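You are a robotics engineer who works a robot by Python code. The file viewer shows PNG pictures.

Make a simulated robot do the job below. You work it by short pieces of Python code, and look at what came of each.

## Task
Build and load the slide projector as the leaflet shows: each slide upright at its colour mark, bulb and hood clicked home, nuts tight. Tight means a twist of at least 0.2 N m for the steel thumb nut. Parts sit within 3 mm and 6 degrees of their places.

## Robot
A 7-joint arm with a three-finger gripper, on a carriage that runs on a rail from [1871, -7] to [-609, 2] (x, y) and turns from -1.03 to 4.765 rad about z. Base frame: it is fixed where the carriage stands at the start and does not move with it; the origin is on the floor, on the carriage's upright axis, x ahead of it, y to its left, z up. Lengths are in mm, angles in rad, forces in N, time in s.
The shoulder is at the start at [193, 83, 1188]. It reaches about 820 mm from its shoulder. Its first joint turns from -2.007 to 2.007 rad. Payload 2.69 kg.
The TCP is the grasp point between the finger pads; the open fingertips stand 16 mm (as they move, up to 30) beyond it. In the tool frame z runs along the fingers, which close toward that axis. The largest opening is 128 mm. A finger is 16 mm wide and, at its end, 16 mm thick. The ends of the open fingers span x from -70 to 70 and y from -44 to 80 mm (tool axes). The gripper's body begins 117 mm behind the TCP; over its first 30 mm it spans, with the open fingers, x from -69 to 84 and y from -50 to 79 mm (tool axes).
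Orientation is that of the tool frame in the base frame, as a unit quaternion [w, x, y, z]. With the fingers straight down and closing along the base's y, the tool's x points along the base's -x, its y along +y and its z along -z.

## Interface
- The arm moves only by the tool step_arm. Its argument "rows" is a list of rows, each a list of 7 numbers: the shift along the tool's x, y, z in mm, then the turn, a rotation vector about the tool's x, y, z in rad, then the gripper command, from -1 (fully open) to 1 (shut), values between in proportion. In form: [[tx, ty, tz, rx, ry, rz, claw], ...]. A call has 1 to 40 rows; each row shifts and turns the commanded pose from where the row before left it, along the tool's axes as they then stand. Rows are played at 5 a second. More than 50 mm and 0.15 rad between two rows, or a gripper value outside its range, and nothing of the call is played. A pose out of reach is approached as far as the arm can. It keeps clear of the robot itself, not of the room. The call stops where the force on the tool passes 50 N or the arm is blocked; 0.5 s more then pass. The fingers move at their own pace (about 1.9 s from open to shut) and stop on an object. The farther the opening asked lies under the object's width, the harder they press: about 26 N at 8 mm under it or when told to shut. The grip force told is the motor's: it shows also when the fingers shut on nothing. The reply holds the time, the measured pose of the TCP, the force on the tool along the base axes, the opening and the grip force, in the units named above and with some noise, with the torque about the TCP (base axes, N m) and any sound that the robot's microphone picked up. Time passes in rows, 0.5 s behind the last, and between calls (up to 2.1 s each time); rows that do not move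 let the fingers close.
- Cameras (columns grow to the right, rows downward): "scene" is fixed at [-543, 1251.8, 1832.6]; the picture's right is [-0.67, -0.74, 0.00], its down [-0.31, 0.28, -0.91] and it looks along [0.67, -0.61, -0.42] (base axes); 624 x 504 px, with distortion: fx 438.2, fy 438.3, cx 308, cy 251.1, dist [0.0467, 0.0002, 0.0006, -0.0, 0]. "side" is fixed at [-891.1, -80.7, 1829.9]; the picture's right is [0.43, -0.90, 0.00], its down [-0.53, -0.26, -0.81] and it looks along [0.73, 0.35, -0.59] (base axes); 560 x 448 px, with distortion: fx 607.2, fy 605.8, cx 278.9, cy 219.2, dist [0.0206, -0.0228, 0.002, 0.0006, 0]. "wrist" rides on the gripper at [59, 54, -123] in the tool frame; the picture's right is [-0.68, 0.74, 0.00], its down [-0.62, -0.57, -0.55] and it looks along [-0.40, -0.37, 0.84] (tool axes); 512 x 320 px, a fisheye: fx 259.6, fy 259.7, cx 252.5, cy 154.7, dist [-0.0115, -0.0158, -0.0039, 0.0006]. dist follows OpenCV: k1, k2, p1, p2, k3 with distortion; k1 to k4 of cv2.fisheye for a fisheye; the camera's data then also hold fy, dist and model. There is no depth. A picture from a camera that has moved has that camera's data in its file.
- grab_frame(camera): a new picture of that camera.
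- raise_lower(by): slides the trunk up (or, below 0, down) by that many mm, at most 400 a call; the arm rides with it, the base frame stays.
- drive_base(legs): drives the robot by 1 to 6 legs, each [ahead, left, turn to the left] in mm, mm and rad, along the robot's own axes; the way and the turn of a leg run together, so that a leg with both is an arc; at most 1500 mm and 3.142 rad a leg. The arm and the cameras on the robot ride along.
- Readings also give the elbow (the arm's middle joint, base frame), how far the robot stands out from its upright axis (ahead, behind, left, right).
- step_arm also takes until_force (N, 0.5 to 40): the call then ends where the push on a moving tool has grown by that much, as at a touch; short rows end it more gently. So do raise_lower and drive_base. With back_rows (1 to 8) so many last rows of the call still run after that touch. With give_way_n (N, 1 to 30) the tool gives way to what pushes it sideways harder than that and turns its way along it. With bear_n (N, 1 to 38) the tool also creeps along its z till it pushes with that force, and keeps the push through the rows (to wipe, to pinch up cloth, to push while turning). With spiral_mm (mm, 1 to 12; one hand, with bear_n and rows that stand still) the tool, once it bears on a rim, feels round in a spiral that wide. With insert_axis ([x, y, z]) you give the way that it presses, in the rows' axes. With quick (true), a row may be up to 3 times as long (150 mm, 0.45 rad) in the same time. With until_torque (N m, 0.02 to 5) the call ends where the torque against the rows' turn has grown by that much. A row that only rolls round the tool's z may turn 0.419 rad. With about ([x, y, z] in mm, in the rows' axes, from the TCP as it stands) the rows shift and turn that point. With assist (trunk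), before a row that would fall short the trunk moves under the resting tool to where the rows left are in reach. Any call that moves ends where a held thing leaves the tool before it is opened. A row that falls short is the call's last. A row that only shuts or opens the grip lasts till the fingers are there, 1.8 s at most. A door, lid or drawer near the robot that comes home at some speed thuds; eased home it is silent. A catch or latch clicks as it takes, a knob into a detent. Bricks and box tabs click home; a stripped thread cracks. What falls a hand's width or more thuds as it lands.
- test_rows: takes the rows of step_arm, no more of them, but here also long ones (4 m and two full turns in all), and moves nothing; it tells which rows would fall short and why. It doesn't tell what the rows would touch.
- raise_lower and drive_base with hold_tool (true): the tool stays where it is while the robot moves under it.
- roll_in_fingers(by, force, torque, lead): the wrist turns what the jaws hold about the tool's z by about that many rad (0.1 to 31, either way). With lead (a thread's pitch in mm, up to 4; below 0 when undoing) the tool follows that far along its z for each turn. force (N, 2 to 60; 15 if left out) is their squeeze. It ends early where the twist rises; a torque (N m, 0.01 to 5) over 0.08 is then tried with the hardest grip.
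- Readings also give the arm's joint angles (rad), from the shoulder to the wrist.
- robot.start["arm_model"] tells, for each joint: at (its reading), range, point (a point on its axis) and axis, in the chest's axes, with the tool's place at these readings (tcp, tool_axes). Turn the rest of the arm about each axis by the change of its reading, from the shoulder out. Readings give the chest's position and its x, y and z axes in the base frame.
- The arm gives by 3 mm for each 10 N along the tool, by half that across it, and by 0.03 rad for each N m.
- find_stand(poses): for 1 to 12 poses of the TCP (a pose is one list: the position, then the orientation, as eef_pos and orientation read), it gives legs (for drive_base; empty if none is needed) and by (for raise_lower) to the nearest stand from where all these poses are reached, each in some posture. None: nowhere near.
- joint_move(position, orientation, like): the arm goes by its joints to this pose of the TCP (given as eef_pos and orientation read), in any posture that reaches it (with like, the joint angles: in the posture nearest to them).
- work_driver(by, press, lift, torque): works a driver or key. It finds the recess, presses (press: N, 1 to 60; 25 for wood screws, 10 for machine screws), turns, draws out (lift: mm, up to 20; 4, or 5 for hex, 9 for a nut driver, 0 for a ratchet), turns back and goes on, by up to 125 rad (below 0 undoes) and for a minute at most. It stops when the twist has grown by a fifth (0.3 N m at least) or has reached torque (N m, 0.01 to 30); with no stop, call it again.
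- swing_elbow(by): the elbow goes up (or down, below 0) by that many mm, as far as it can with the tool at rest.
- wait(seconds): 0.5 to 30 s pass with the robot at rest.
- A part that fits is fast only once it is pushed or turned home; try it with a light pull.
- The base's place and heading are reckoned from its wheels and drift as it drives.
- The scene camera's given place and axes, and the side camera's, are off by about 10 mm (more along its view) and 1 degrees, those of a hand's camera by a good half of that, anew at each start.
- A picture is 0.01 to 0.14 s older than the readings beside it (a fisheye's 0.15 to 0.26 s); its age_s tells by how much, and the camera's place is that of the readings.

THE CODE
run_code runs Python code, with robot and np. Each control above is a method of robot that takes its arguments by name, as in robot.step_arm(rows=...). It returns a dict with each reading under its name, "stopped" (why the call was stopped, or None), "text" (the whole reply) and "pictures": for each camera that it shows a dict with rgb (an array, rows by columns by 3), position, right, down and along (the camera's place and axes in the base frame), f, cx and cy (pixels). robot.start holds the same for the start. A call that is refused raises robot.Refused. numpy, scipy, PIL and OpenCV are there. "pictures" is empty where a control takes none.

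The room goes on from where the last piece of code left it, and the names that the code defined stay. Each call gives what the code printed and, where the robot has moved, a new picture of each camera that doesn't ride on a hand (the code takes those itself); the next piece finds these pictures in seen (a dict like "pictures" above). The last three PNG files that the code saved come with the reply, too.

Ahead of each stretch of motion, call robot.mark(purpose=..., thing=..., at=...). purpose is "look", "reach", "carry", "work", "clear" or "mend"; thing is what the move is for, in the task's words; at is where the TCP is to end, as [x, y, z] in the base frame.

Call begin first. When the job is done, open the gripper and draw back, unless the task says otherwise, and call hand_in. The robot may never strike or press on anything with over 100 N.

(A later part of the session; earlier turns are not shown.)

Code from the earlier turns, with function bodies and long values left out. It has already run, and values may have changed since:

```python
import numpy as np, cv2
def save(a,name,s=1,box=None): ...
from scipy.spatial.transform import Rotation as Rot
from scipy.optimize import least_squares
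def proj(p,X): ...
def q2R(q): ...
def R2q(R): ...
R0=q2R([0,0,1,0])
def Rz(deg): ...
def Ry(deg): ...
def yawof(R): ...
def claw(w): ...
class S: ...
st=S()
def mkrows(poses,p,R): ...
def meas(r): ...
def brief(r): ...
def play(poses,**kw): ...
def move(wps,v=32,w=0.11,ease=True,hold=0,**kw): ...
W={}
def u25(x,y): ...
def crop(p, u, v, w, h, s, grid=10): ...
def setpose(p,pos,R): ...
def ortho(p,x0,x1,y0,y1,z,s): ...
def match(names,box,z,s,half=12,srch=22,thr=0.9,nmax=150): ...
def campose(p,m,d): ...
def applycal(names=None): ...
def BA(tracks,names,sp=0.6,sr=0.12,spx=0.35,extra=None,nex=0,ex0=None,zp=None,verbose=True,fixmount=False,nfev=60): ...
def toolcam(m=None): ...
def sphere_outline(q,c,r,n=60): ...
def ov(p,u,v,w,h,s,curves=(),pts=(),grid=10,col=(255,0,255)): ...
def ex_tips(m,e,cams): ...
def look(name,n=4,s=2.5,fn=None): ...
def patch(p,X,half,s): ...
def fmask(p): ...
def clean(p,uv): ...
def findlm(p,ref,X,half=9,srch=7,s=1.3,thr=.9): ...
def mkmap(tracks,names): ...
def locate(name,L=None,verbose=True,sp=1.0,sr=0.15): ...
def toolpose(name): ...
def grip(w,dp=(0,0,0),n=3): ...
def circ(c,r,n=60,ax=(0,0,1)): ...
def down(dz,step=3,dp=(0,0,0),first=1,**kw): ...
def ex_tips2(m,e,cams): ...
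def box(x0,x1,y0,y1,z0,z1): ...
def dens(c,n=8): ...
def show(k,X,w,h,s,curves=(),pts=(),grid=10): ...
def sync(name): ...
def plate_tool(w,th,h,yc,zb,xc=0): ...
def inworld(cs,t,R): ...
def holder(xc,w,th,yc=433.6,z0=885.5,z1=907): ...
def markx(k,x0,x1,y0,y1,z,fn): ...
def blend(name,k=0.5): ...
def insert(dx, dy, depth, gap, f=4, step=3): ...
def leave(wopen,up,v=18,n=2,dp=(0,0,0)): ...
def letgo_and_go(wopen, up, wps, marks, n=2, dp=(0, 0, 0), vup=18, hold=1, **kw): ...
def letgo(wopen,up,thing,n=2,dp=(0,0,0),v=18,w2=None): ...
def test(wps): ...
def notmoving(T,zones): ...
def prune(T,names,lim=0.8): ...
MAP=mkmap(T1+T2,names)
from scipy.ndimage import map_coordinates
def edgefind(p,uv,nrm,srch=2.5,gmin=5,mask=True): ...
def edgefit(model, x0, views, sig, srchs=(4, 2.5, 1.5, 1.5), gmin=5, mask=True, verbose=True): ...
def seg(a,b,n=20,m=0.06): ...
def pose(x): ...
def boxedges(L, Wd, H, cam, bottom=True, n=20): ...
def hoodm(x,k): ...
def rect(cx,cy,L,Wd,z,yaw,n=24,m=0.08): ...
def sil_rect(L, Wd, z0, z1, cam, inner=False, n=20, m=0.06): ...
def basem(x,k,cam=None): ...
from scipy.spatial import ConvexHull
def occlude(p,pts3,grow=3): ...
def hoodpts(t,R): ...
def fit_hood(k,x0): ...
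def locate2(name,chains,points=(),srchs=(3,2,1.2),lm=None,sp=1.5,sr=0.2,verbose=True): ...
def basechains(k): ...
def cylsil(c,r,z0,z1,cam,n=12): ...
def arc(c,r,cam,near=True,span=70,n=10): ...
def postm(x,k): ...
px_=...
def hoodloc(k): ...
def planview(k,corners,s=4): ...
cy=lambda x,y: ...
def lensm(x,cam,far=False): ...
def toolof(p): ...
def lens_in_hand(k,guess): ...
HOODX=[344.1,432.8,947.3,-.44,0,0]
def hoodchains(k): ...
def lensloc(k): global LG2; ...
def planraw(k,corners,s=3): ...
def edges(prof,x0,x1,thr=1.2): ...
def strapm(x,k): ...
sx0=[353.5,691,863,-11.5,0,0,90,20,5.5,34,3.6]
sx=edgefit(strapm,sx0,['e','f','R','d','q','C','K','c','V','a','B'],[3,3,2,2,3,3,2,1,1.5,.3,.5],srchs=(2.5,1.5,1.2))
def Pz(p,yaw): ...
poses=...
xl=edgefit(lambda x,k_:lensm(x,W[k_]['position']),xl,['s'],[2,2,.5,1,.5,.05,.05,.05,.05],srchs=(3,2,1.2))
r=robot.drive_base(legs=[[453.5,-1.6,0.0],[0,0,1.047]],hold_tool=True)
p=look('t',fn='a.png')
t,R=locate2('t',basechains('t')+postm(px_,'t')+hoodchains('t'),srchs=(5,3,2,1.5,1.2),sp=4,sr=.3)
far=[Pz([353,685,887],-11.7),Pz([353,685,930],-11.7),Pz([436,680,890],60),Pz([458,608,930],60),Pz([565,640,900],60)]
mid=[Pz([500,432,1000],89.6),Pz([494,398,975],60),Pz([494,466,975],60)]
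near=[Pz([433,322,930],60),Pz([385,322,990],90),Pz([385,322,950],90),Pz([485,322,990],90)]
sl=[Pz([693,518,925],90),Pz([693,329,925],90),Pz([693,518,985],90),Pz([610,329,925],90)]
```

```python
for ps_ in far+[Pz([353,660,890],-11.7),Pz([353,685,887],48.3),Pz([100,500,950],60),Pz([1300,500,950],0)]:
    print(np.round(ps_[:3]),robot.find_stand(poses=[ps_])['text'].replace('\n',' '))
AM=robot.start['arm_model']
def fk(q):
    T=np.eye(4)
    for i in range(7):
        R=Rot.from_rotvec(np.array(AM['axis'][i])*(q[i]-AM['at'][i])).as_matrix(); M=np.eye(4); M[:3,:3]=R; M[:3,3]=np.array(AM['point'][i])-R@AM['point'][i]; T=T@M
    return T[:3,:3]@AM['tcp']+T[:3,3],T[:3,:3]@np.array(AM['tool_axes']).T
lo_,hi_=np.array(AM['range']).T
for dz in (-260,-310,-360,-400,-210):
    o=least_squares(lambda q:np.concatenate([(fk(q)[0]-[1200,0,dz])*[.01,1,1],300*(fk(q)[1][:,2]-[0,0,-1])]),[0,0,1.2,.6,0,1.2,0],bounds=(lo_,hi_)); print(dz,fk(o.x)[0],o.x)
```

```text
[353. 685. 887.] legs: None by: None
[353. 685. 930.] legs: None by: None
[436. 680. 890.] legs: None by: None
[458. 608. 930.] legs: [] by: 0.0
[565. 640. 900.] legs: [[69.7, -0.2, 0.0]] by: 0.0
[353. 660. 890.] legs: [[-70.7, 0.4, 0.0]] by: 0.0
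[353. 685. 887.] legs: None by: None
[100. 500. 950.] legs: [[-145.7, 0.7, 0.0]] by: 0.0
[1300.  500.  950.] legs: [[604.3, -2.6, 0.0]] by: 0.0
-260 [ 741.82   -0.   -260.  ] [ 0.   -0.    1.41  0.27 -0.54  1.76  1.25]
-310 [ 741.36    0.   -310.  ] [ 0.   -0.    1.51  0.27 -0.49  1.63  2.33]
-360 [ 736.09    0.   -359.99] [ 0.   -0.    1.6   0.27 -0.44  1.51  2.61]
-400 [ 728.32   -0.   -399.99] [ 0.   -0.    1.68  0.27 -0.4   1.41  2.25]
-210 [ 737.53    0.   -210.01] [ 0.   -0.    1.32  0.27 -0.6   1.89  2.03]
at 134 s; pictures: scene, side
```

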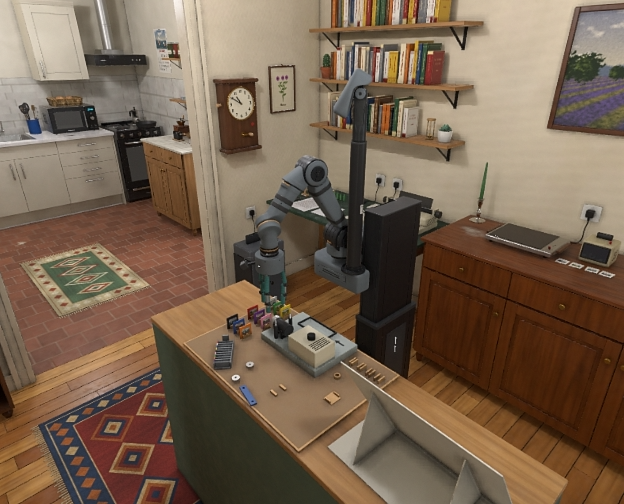

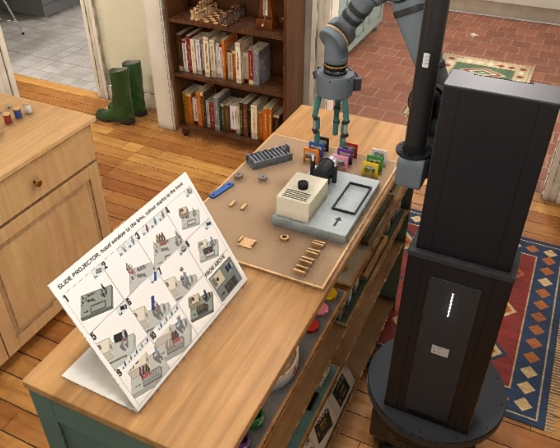

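```python
r=move([([440,580,990],Ry(-20),claw(50))],hold=1)
p=look('u',fn='a.png')
for n_,ps_ in (('far',far),('far+mid+near',far+mid+near),('all',far+mid+near[:2]+sl[:2])):
    print(n_,robot.find_stand(poses=ps_)['text'].replace('\n',' '))
print(r['text'])
```

```text
t 136.7 p [437.7 579.9 989.7] err [-2.3 -0.1 -0.3] yaw -20.1 rerr(deg) [-0.06 -0.34 -0.15] F [0.3, -0.8, 0.5] T [-0.06, -0.01, 0.02] w 49.2 gf 0.1 | stopped: None
   >> joints allow a turn about the tool's z of: [1.222, -4.887]
far legs: None by: None
far+mid+near legs: None by: None
all legs: None by: None
time: 136.7
eef_pos: [437.7, 579.9, 989.7]
orientation: [0.003, 0.175, 0.985, 0.0]
force: [0.3, -0.8, 0.5]
ft_torque: [-0.06, -0.01, 0.02]
grip_width: 49.2
grip_force: 0.1
joint angles: [-1.679, -0.049, 0.764, 1.449, -0.3, 1.091, 1.787]
elbow: [467.9, 376.7, 1378.6]
joints allow a turn about the tool's z of: [1.222, -4.887]
trunk travel left (down, up): [-815.0, 175.0]
robot x, y, heading: [463.2, 3.2, -0.002]
stands out: [1620.0, 1281.0, 678.0, 218.0]
chest position: [461.7, -0.9, 1198.2]
chest axes: [[1.0, 0.0007, 0.0], [-0.0007, 1.0, 0.0], [0.0, 0.0, 1.0]]
at 137 s; pictures: scene, side, a.png
```

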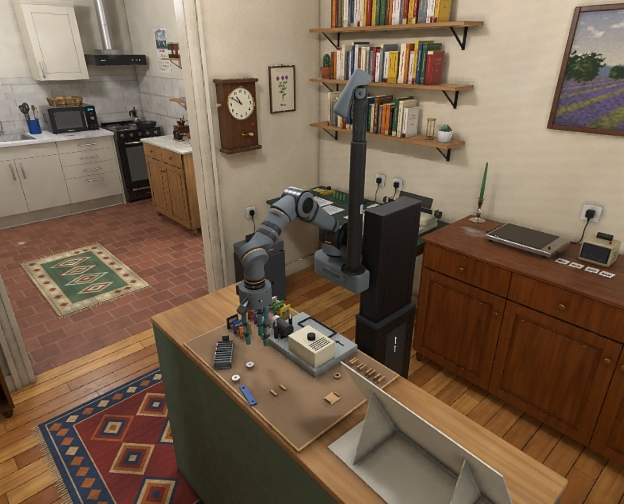

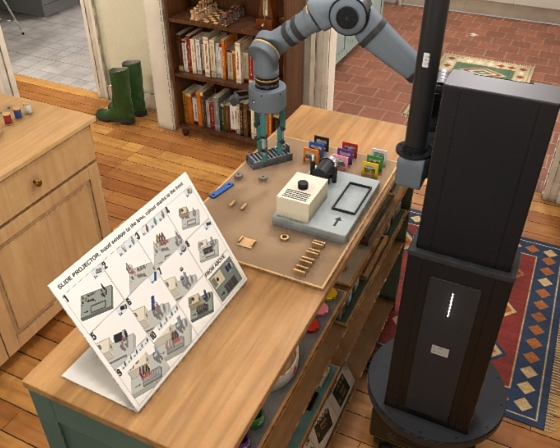

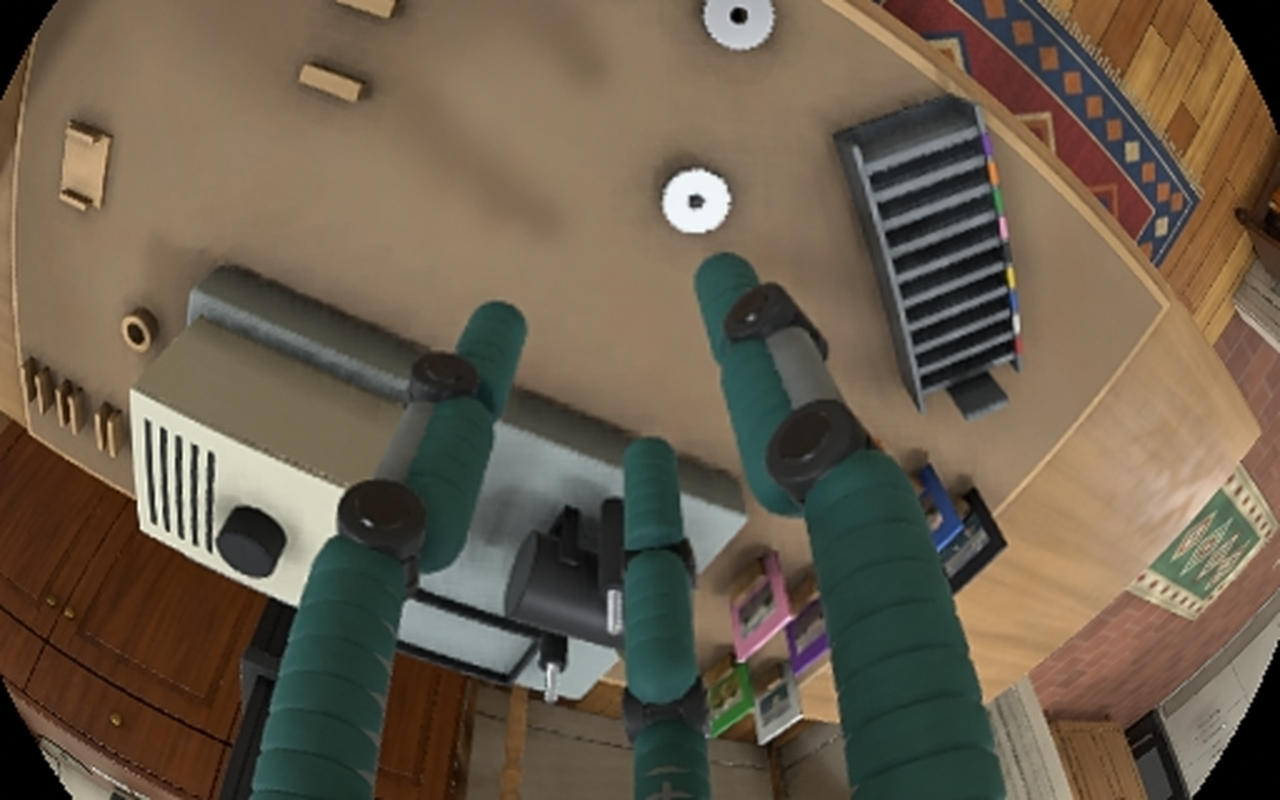

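```python
r=robot.drive_base(legs=[[0,0,1.047]],hold_tool=True); st.last=r
print(r['stopped']); print(r['text'])
```

```text
None
time: 145.7
eef_pos: [428.5, 579.3, 989.6]
orientation: [-0.001, 0.164, 0.986, -0.001]
force: [-0.6, -0.7, 1.6]
ft_torque: [0.01, 0.03, 0.01]
grip_width: 49.2
grip_force: 0.0
joint angles: [-0.916, 0.412, 0.625, 1.738, -0.237, 0.909, 1.658]
elbow: [429.4, 391.0, 1409.5]
trunk travel left (down, up): [-815.0, 175.0]
robot x, y, heading: [461.0, -4.7, 1.064]
stands out: [885.0, 722.0, 1182.0, 1479.0]
chest position: [461.9, -0.8, 1198.2]
chest axes: [[0.4839, 0.8751, -0.0001], [-0.8751, 0.4839, 0.0001], [0.0002, 0.0001, 1.0]]
at 146 s; pictures: scene, side
```

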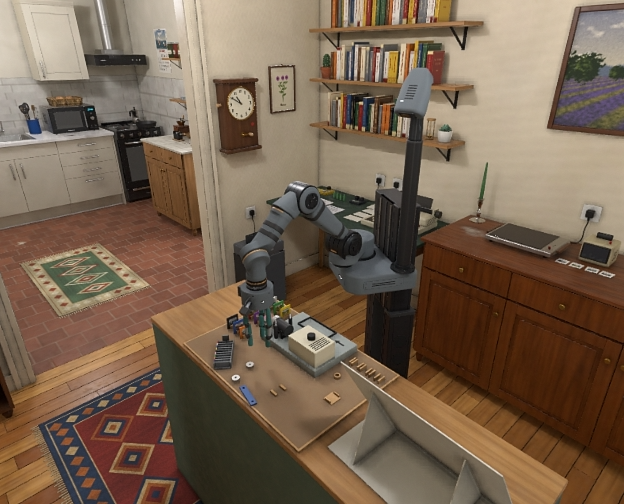

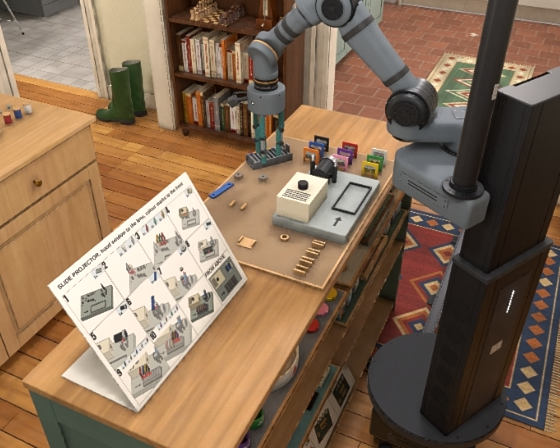

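```python
st.p,st.R=meas(r); st.R=Ry(yawof(st.R))
p=look('v')
LENSX=[523.5,432.3,917.2,-.2,0,21.39,61.5,25.91,17.75]
def worldloc(k,extra=(),occ=(),**kw):
    p=W[k]; p.pop('fm',None); hc=hoodchains(k)
    for o in occ: occlude(p,o)
    hid=np.zeros((320,512),np.uint8)
    for pts in (np.concatenate(lensm(LENSX,p['position'])),hoodpts(*pose(HOODX))):
        uv=proj(p,pts); cv2.fillConvexPoly(hid,np.round(uv[ConvexHull(uv).vertices]).astype(np.int32),1)
    hid=cv2.dilate(hid,np.ones((5,5))); ch=[]
    for c in basechains(k):
        uv=proj(p,c); vis=map_coordinates(hid,[uv[:,1],uv[:,0]],order=0,mode='nearest')==0
        if vis.sum()>2: ch.append(c[vis])
    ch+=hc+postm(px_,k)+list(extra); p['ch']=ch
    return locate2(k,ch,**kw)
worldloc('u',srchs=(4,3,2,1.2),sp=2,lm=MAP)
t,R=worldloc('v',srchs=(5,3,2,1.2),sp=3,sr=.3,lm=MAP)
st.p=t.copy()
test([([352.7,685.2,960],Ry(-11.7)),([352.7,685.2,886],Ry(-11.7)),([352.7,685.2,930],Ry(-11.7)),([500,432,1005],Ry(89.6)),([500,432,970],Ry(89.6))])
save(show('v',[430,520,880],440,300,3,p['ch'],grid=0),'b.png')
```

```text
locate2 u 187 0 med 0.16 d [ 0.9  -0.59  0.46  0.06 -0.24  0.16] sd [0.4  0.25 0.37 0.09 0.09 0.09] 
   TCP [440.2  580.79 989.39] -cmd [ 0.2   0.79 -0.61] rot-cmd [-0.06 -0.47 -0.02]
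locate2 v 162 0 med 0.16 d [-1.61 -0.66  1.54 -0.03 -0.06  0.22] sd [0.61 0.3  0.49 0.11 0.12 0.13] 
   TCP [428.95 580.29 989.28] -cmd [ 0.45  0.99 -0.32] rot-cmd [-0.03  0.06  0.15]
every row is in reach
at 146 s; pictures: scene, side, b.png
```

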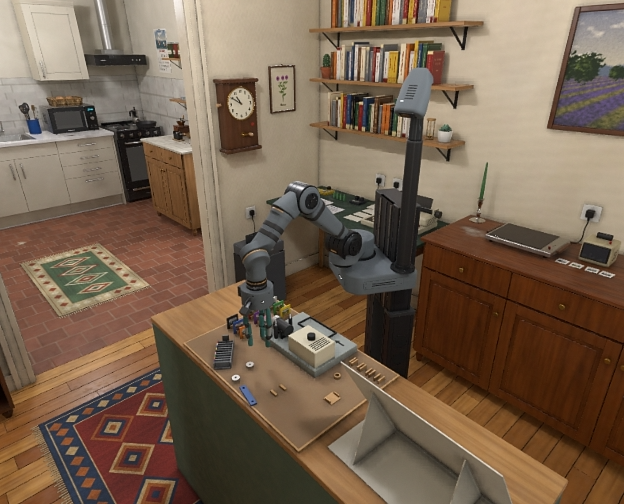

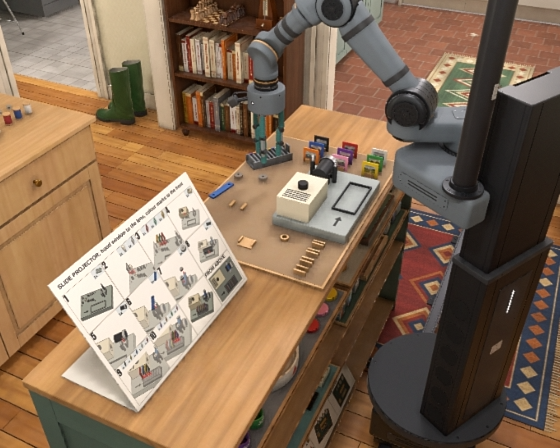

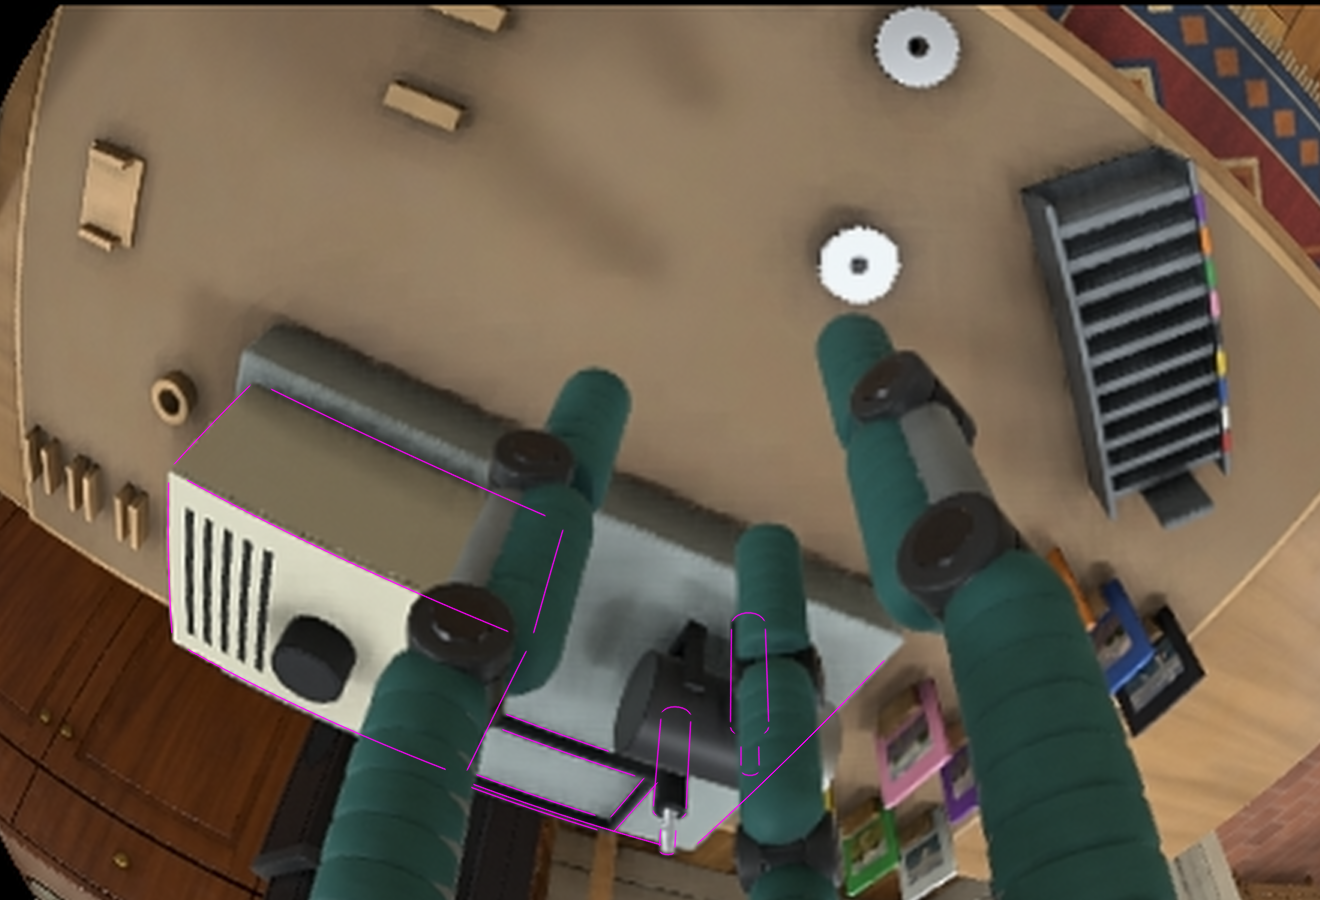

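```python
r=move([([356,680,935],Ry(-11.7),None),([352.7,685.2,903],None,None,16)],hold=2)
p=look('w',fn='a.png'); t,R=toolpose('w')
SD=[90,19.8,5.6,34,3.3]
def strap_fit(k,t0,R0_,sig=(3,3,1,2,1,.5),srchs=(5,3,2,1.2)):
    global sx0
    yaw=np.degrees(np.arctan2(R0_[1,0],R0_[0,0])); rv=Rot.from_matrix(R0_@Rz(-yaw)).as_rotvec(degrees=True)
    sx0=[*t0,yaw,rv[0],rv[1]]+SD
    x=edgefit(strapm,sx0,[k],list(sig)+[.05]*5,srchs=srchs); ts,Rs=pose(x); t,R=toolpose(k)
    hin=(R.T@(ts-t),R.T@Rs); print('strap in tool',hin[0],Rot.from_matrix(R0@hin[1]).as_rotvec(degrees=True))
    save(show(k,ts,150,110,7,strapm(x,k),grid=0),'b.png'); return hin,x
SH,x=strap_fit('w',*pose(sx))
```

```text
t 148.0 p [352.6 684.5 902.6] err [-0.1 -0.7 -0.4] yaw -11.6 rerr(deg) [-0.11  0.01  0.11] F [0.7, -0.9, 0.2] T [0.02, 0.01, 0.04] w 49.2 gf 0.1 | stopped: None
   >> mean force: [-0.08, 0.14, 0.49]
   >> joints allow a turn about the tool's z of: [1.571, -4.712]
fit [353.73 690.74 861.85 -11.61  -0.14   0.23  90.    19.8    5.6   33.99   3.31] n 35 med 0.08 
  sd [0.23 0.29 0.68 0.28 0.96 0.45 0.05 0.05 0.05 0.05 0.05]
strap in tool [ 0.74  5.34 40.54] [-0.08  0.18  0.1 ]
at 148 s; pictures: scene, side, a.png, b.png
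```

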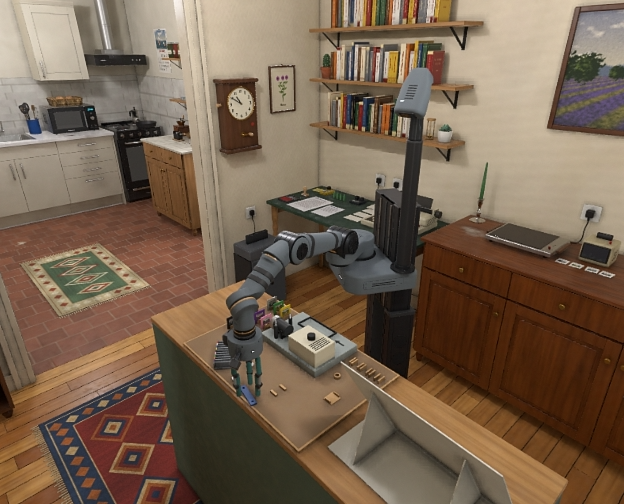

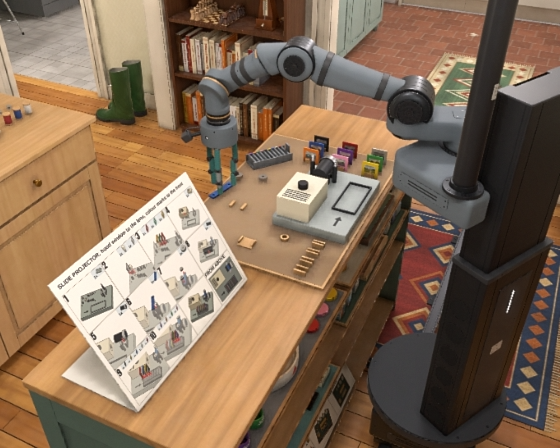

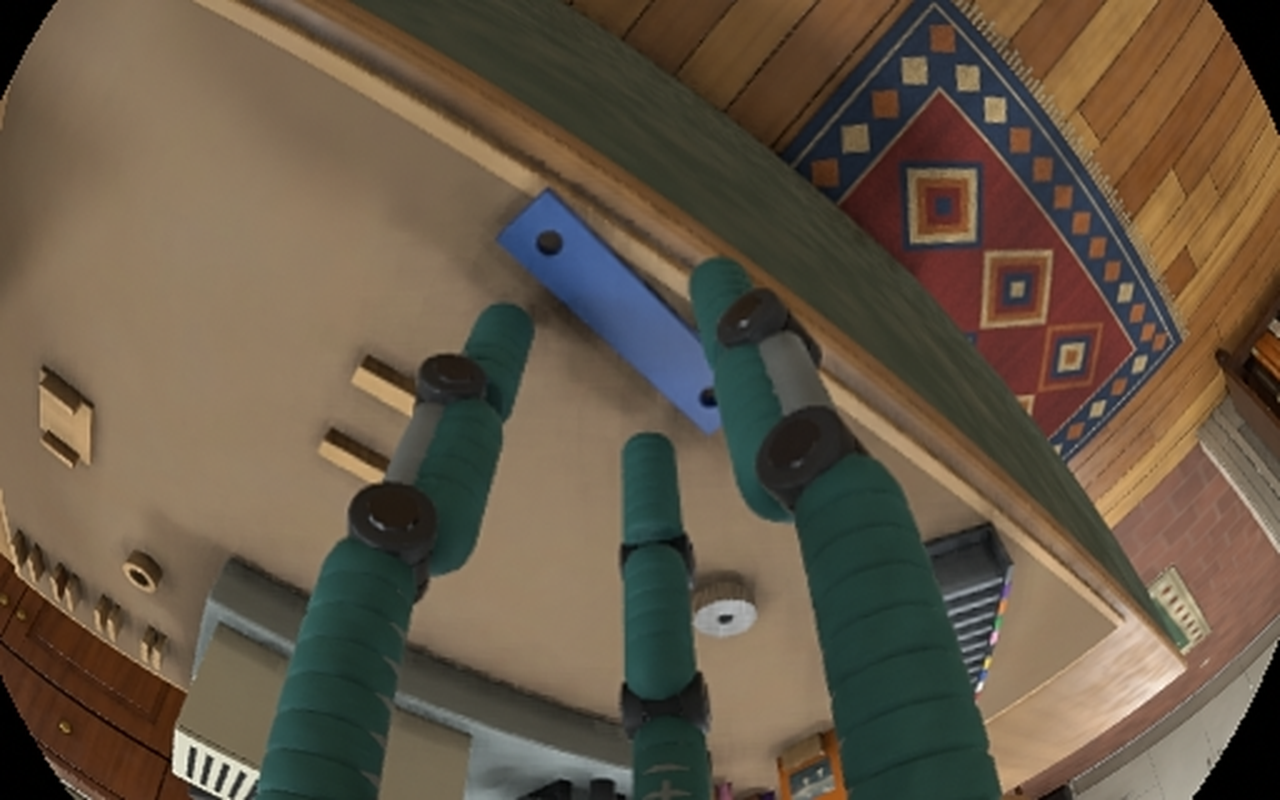

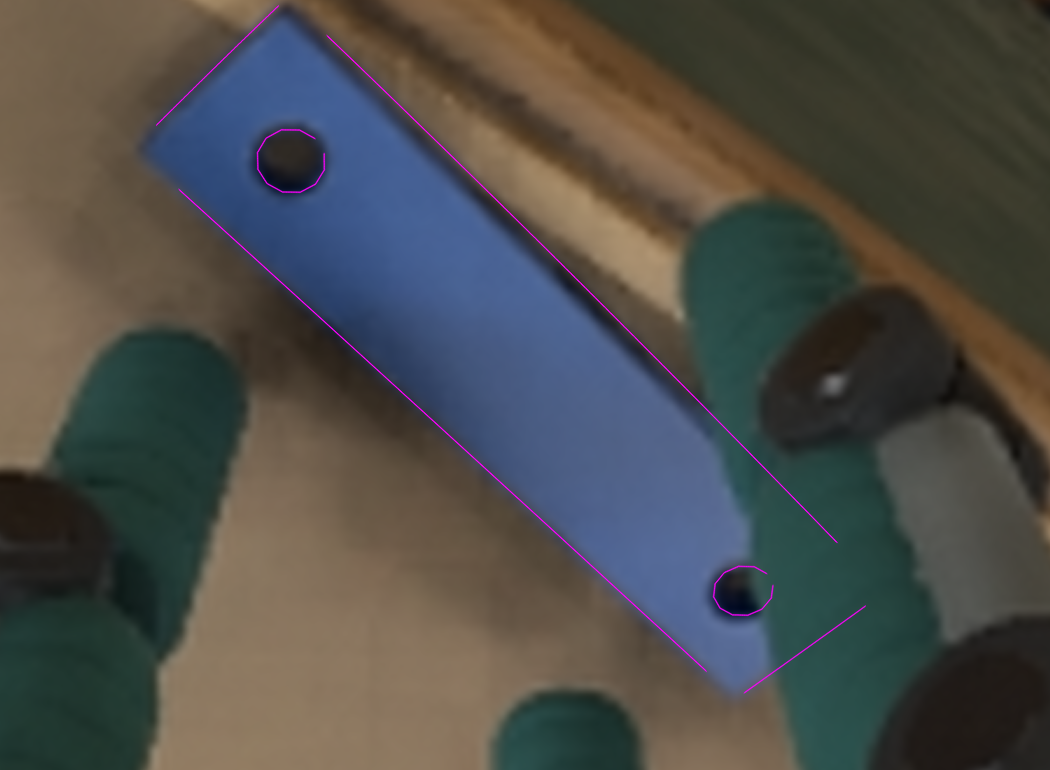

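```python
P0=st.p+[-0.4,-0.3,0]
r=play([(P0+[0,0,-d],st.R,claw(46)) for d in (4,8,11,13,14.5,16,17.5,19,20)],until_force=2.5)
st.R=Ry(-11.7); print(r['eef_pos'])
r=grip(0,(0,0,0.5),n=4)
p=look('x',fn='a.png'); t,R=toolpose('x')
SH,x=strap_fit('x',t+R@[0,5.8,24.5],R@SH[1],sig=(3,2,1.5,2,2,1))
```

```text
t 150.3 p [351.  684.8 888. ] err [-1.3 -0.1  5. ] yaw -11.6 rerr(deg) [-0.11  0.01  0.11] F [0.2, -0.1, -0.2] T [-0.02, -0.01, 0.0] w 45.7 gf 0.0 | stopped: stopped in row 9: the force on the tool changed by as much as was asked; the commanded pose now lies on the row's line, as far along as the tool got
   >> joints allow a turn about the tool's z of: [1.571, -4.712]
   >> stopped in row 9: the force on the tool changed by as much as was asked; the commanded pose now lies on the row's line, as far along as the tool got
[351.0, 684.8, 888.0]
t 151.9 p [351.2 684.6 888.1] err [ 0.2 -0.2 -0.4] yaw -11.6 rerr(deg) [-0.11  0.01  0.11] F [0.0, -0.5, 0.5] T [0.0, -0.03, 0.02] w 31.6 gf 25.8 | stopped: None
   >> mean force: [-0.14, 0.28, 0.03]
   >> joints allow a turn about the tool's z of: [1.571, -4.712]
fit [354.12 689.84 862.1  -11.64  -0.52  -0.01  90.    19.81   5.6   34.01   3.3 ] n 38 med 0.13 
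  sd [0.14 0.34 0.72 0.41 1.85 0.69 0.05 0.05 0.05 0.05 0.05]
strap in tool [ 0.45  5.87 24.68] [-0.28 -0.05  0.11]
at 152 s; pictures: scene, side, a.png, b.png
```

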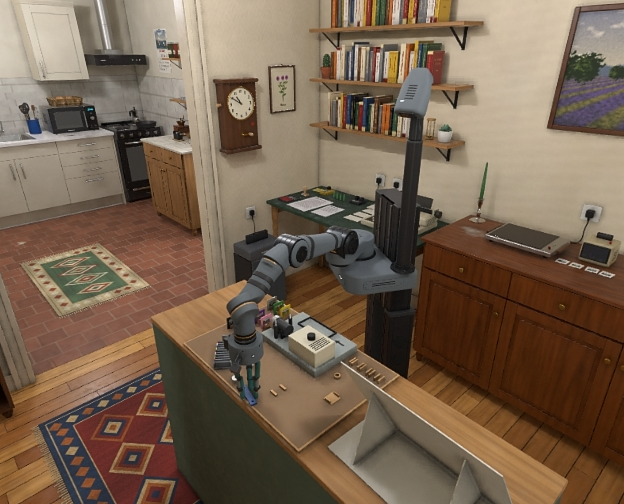

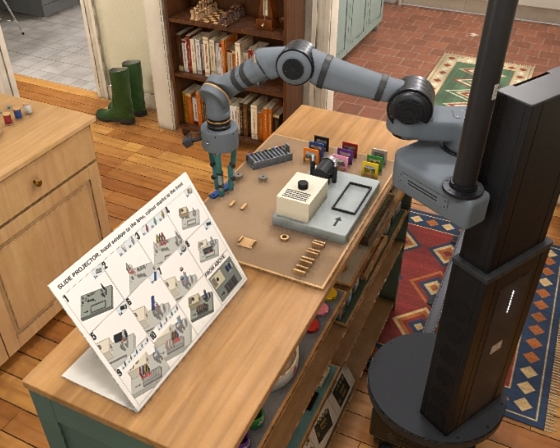

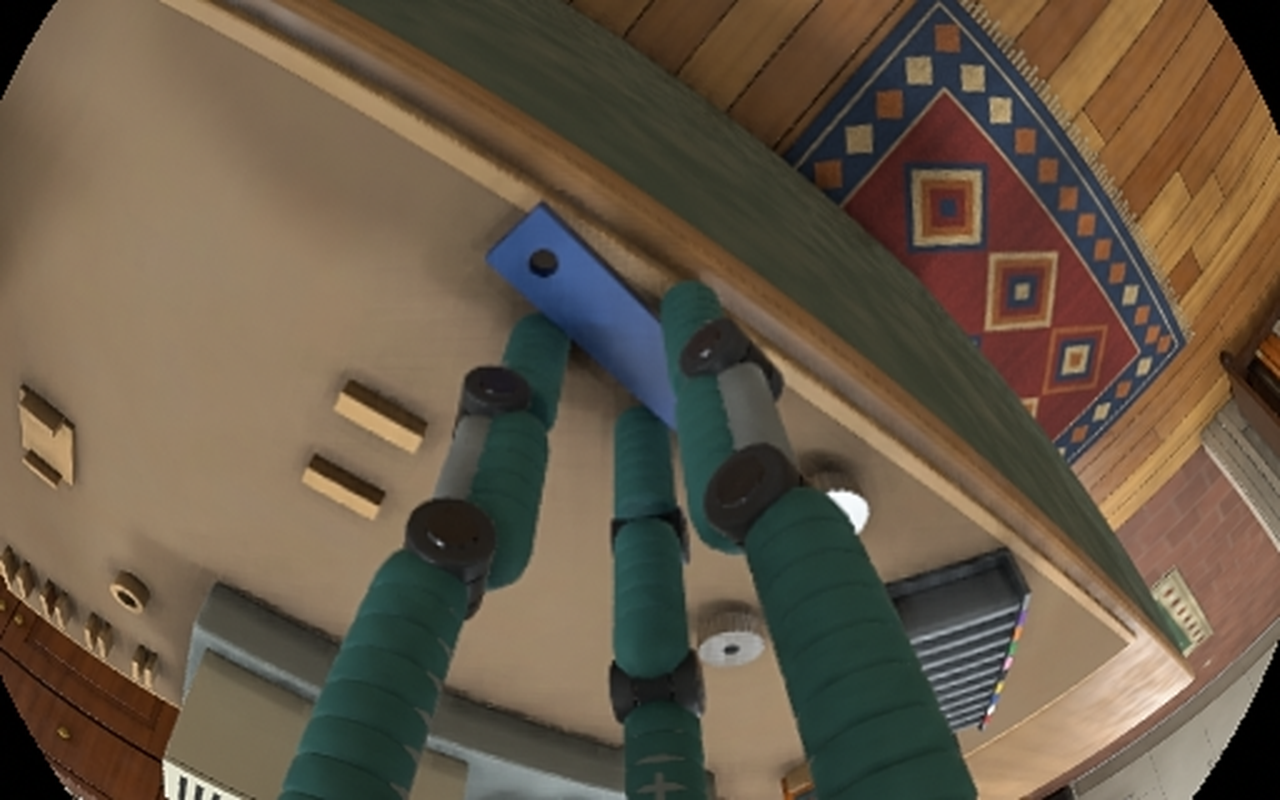

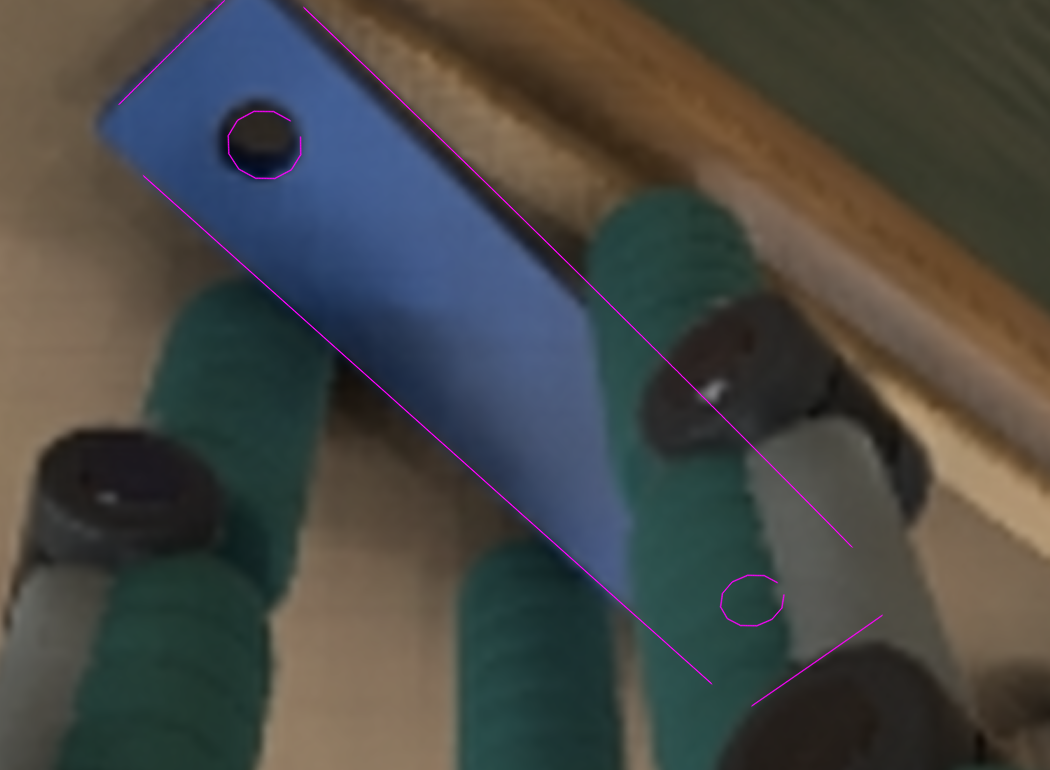

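```python
st.p=np.array([352.7,684.3,887.3]); st.R=Ry(-11.7)
RS=Ry(89.4); CS=np.array([493.95,431.87,0]); PS=CS-RS@[1.0,5.87,0]; print(PS)
robot.mark(purpose='carry',thing='strap',at=[float(PS[0]),float(PS[1]),971])
r=move([([352.7,682,900],None,None,10),([365,650,945],Ry(0),None,24),([450,500,1015],Ry(68),None),(PS+[0,0,1015],RS,None,24),(PS+[0,0,993.5],RS,None,12)],v=30,w=0.12,hold=2)
p=look('y',fn='a.png')
def strappts(t,R): return np.concatenate(inworld([dens(c) for c in box(-45,45,-10,10,-5.6,0)],t,R))
t,R=toolpose('y'); t,R=worldloc('y',occ=[strappts(t+R@SH[0],R@SH[1])],srchs=(3,2,1.5,1.2),lm=MAP)
p.pop('fm'); SD=[88.5,19.8,5.6,34,3.6]
SH,x=strap_fit('y',t+R@[1,5.87,24.7],R@SH[1],sig=(2,1,.7,2,2,1))
save(show('y',[494,425,950],300,260,4,p['ch'],grid=0),'c.png')
```

```text
[499.83 432.81   0.  ]
t 156.8 p [499.7 433.9 994.3] err [-0.13  1.09  0.8 ] yaw 89.4 rerr(deg) [-0.16 -0.16 -0.05] F [-0.2, 0.6, -0.1] T [0.02, 0.02, 0.0] w 31.6 gf 26.3 | stopped: None
   >> mean force: [-0.26, -0.31, 0.04]
   >> joints allow a turn about the tool's z of: [3.491, -3.142]
locate2 y 141 87 med 0.09 d [-0.61 -0.71 -0.54  0.17  0.03  0.14] sd [0.07 0.09 0.12 0.03 0.02 0.02] 
   TCP [500.99 433.14 993.69] -cmd [1.16 0.34 0.19] rot-cmd [-0.02 -0.19 -0.02]
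fit [495.24 431.2  969.13  89.01  -0.11  -0.53  88.51  19.8    5.6   33.99   3.6 ] n 32 med 0.09 
  sd [0.34 0.14 0.65 0.64 1.44 0.97 0.05 0.05 0.05 0.05 0.05]
strap in tool [ 1.99  5.8  24.54] [-0.34  0.08 -0.37]
at 157 s; pictures: scene, side, a.png, b.png, c.png
```

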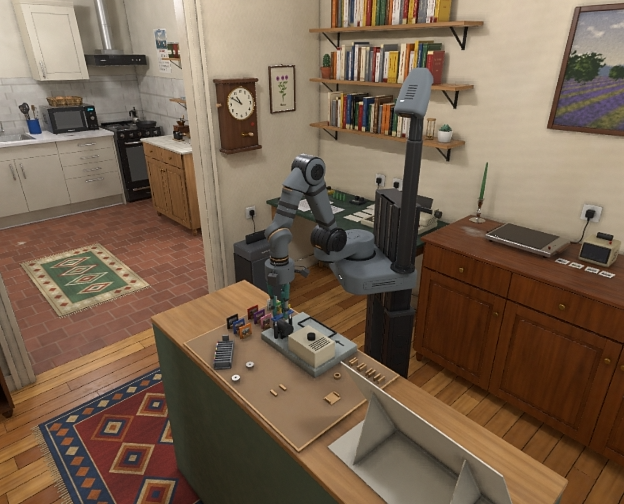

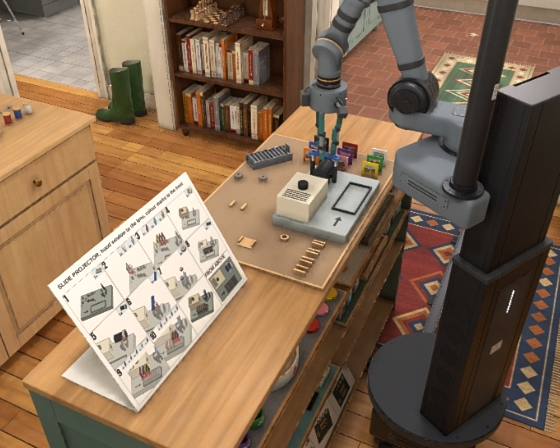

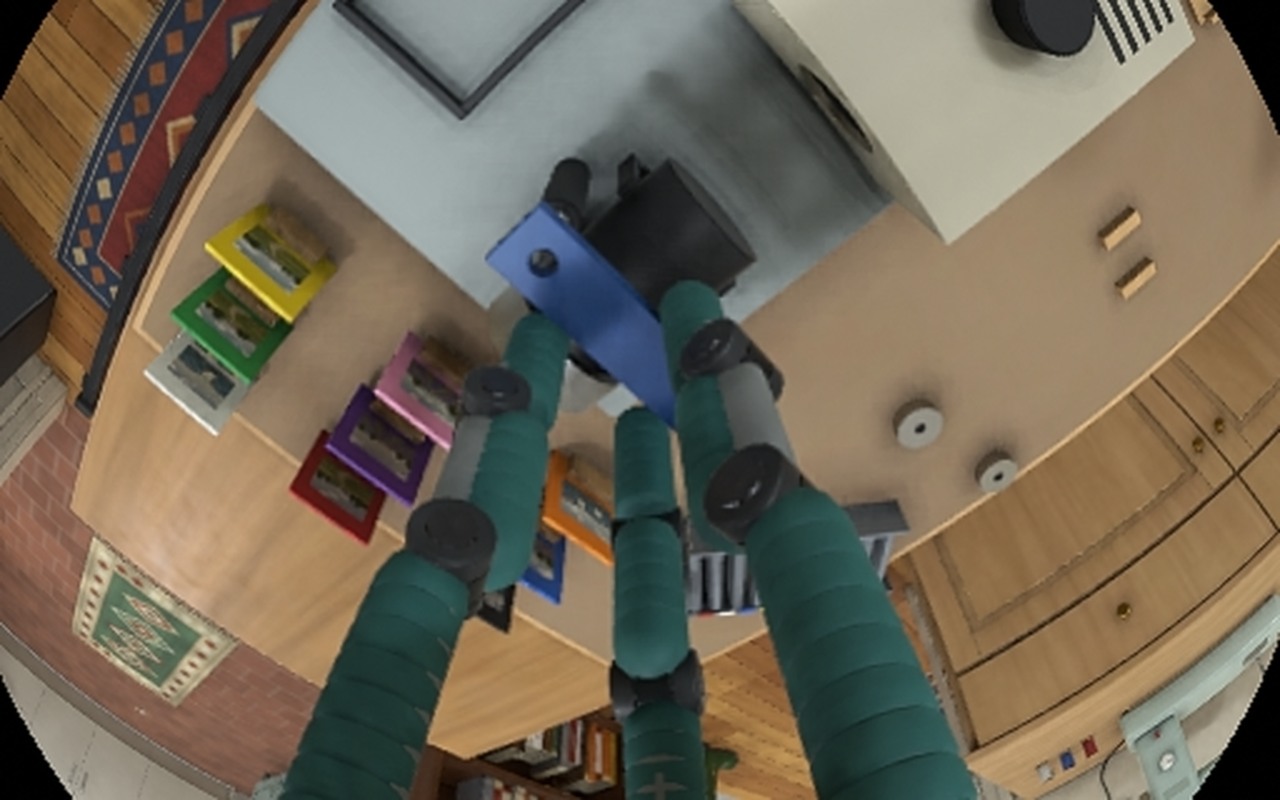

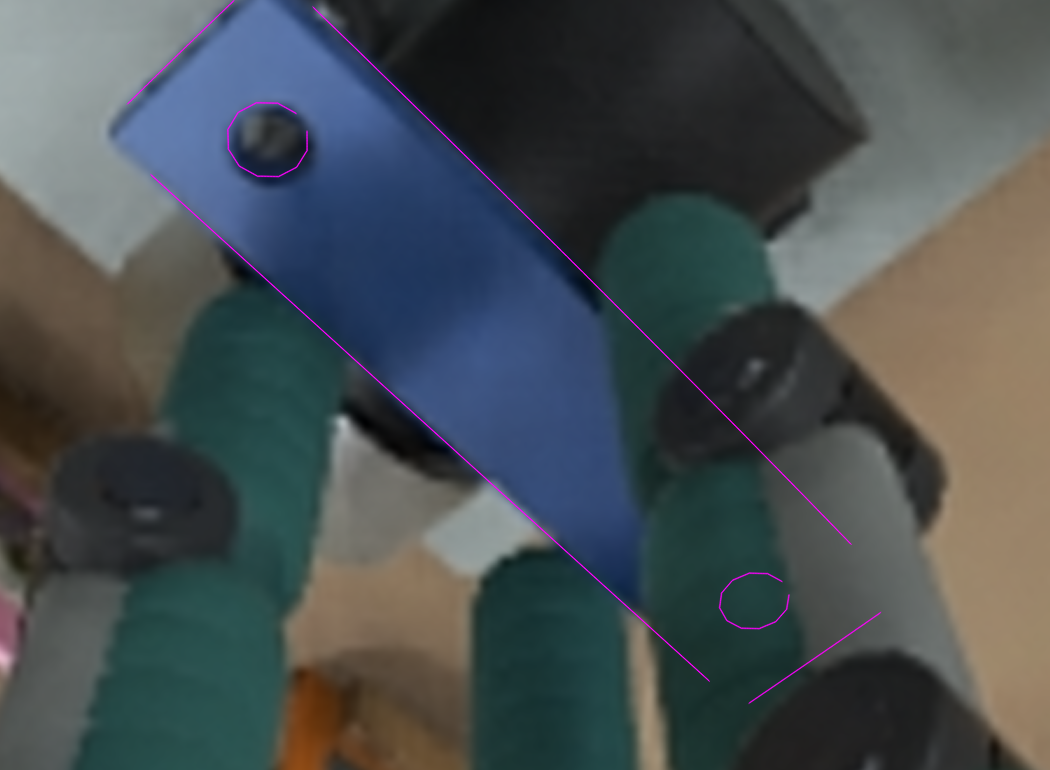

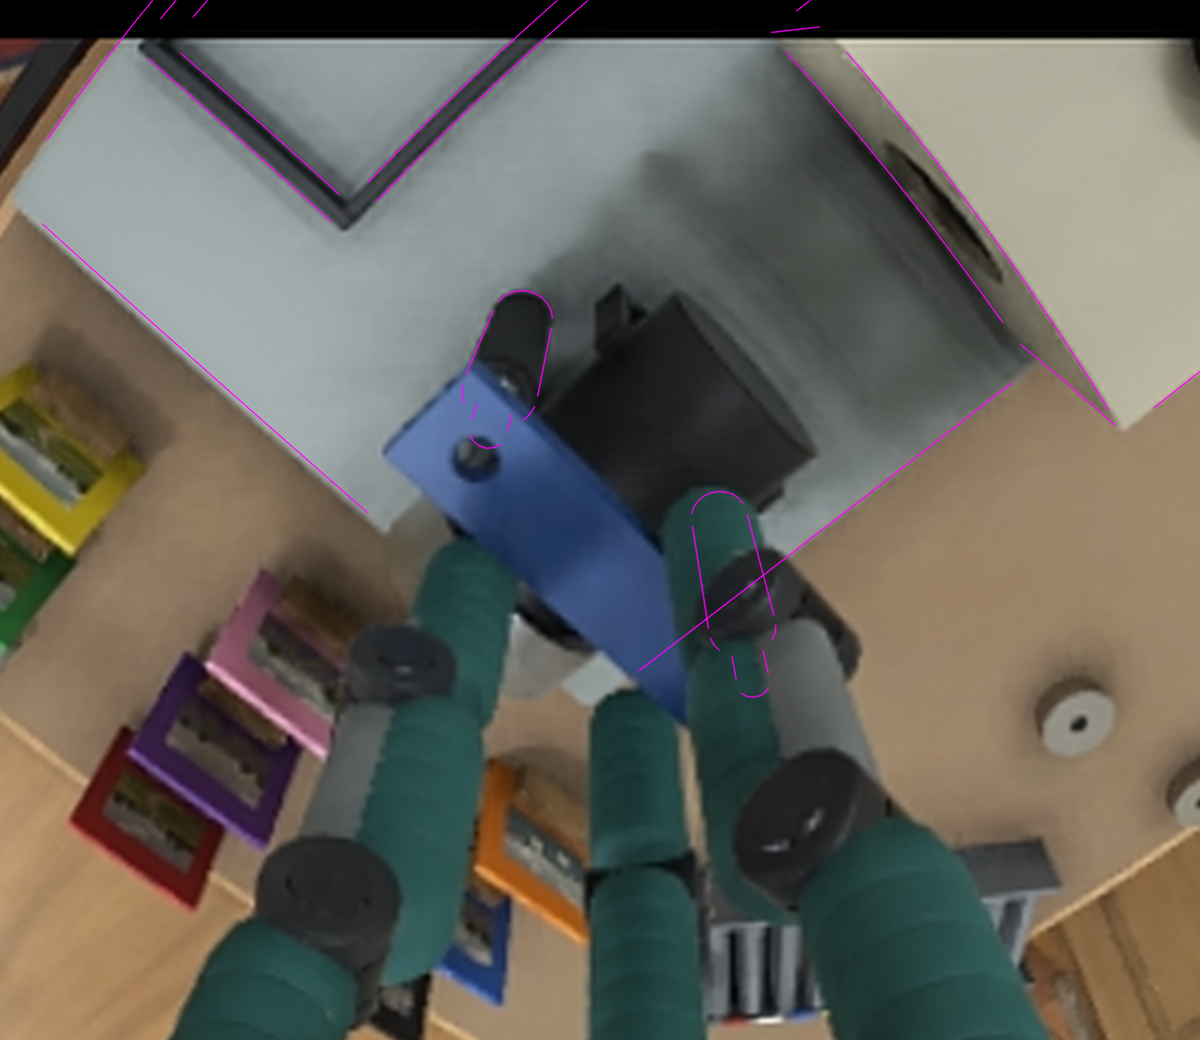

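```python
SHH=(np.array([1.6,5.85,24.6]),R0.T@Rz(-0.1))
def straploc(k):
    p=W[k]; t,R=toolpose(k); t,R=worldloc(k,occ=[strappts(t+R@SHH[0],R@SHH[1])],srchs=(3,2,1.5,1.2),lm=MAP)
    hs=[t+R@(SHH[0]+SHH[1]@[s*34,0,-5.6]) for s in(-1,1)]
    print('holes',hs[0],hs[1],'to studs',px_[:2]-hs[0][:2],px_[2:4]-hs[1][:2])
    save(show(k,hs[0],60,60,14,[circ(hs[0]+[0,0,5.6],3.6),circ([*px_[:2],958.8],3)],grid=0),'b.png'); return t,R
st.p=toolpose('y')[0]
r=play([(st.p+[-1.2,0.25,-1.3],st.R,st.g)]+[(st.p+[-1.2,0.25,-2.6],st.R,st.g)]*3)
p=look('z'); t,R=straploc('z')
```

```text
t 157.8 p [498.4 433.  991.5] err [-1.39 -0.39  0.41] yaw 89.4 rerr(deg) [-0.16 -0.16 -0.05] F [-0.1, 0.4, -0.1] T [-0.02, 0.01, 0.02] w 31.6 gf 25.4 | stopped: None
   >> mean force: [-0.26, -0.12, -0.09]
   >> joints allow a turn about the tool's z of: [3.491, -3.142]
locate2 z 142 90 med 0.12 d [ 0.37 -0.16  0.32  0.1  -0.04  0.05] sd [0.07 0.08 0.11 0.03 0.02 0.02] 
   TCP [498.72 433.05 990.46] -cmd [-1.07 -0.35 -0.63] rot-cmd [-0.02 -0.18 -0.02]
holes [492.52 397.5  960.25] [493.37 465.49 960.23] to studs [1.12 0.43] [0.88 0.31]
at 158 s; pictures: scene, side, b.png
```

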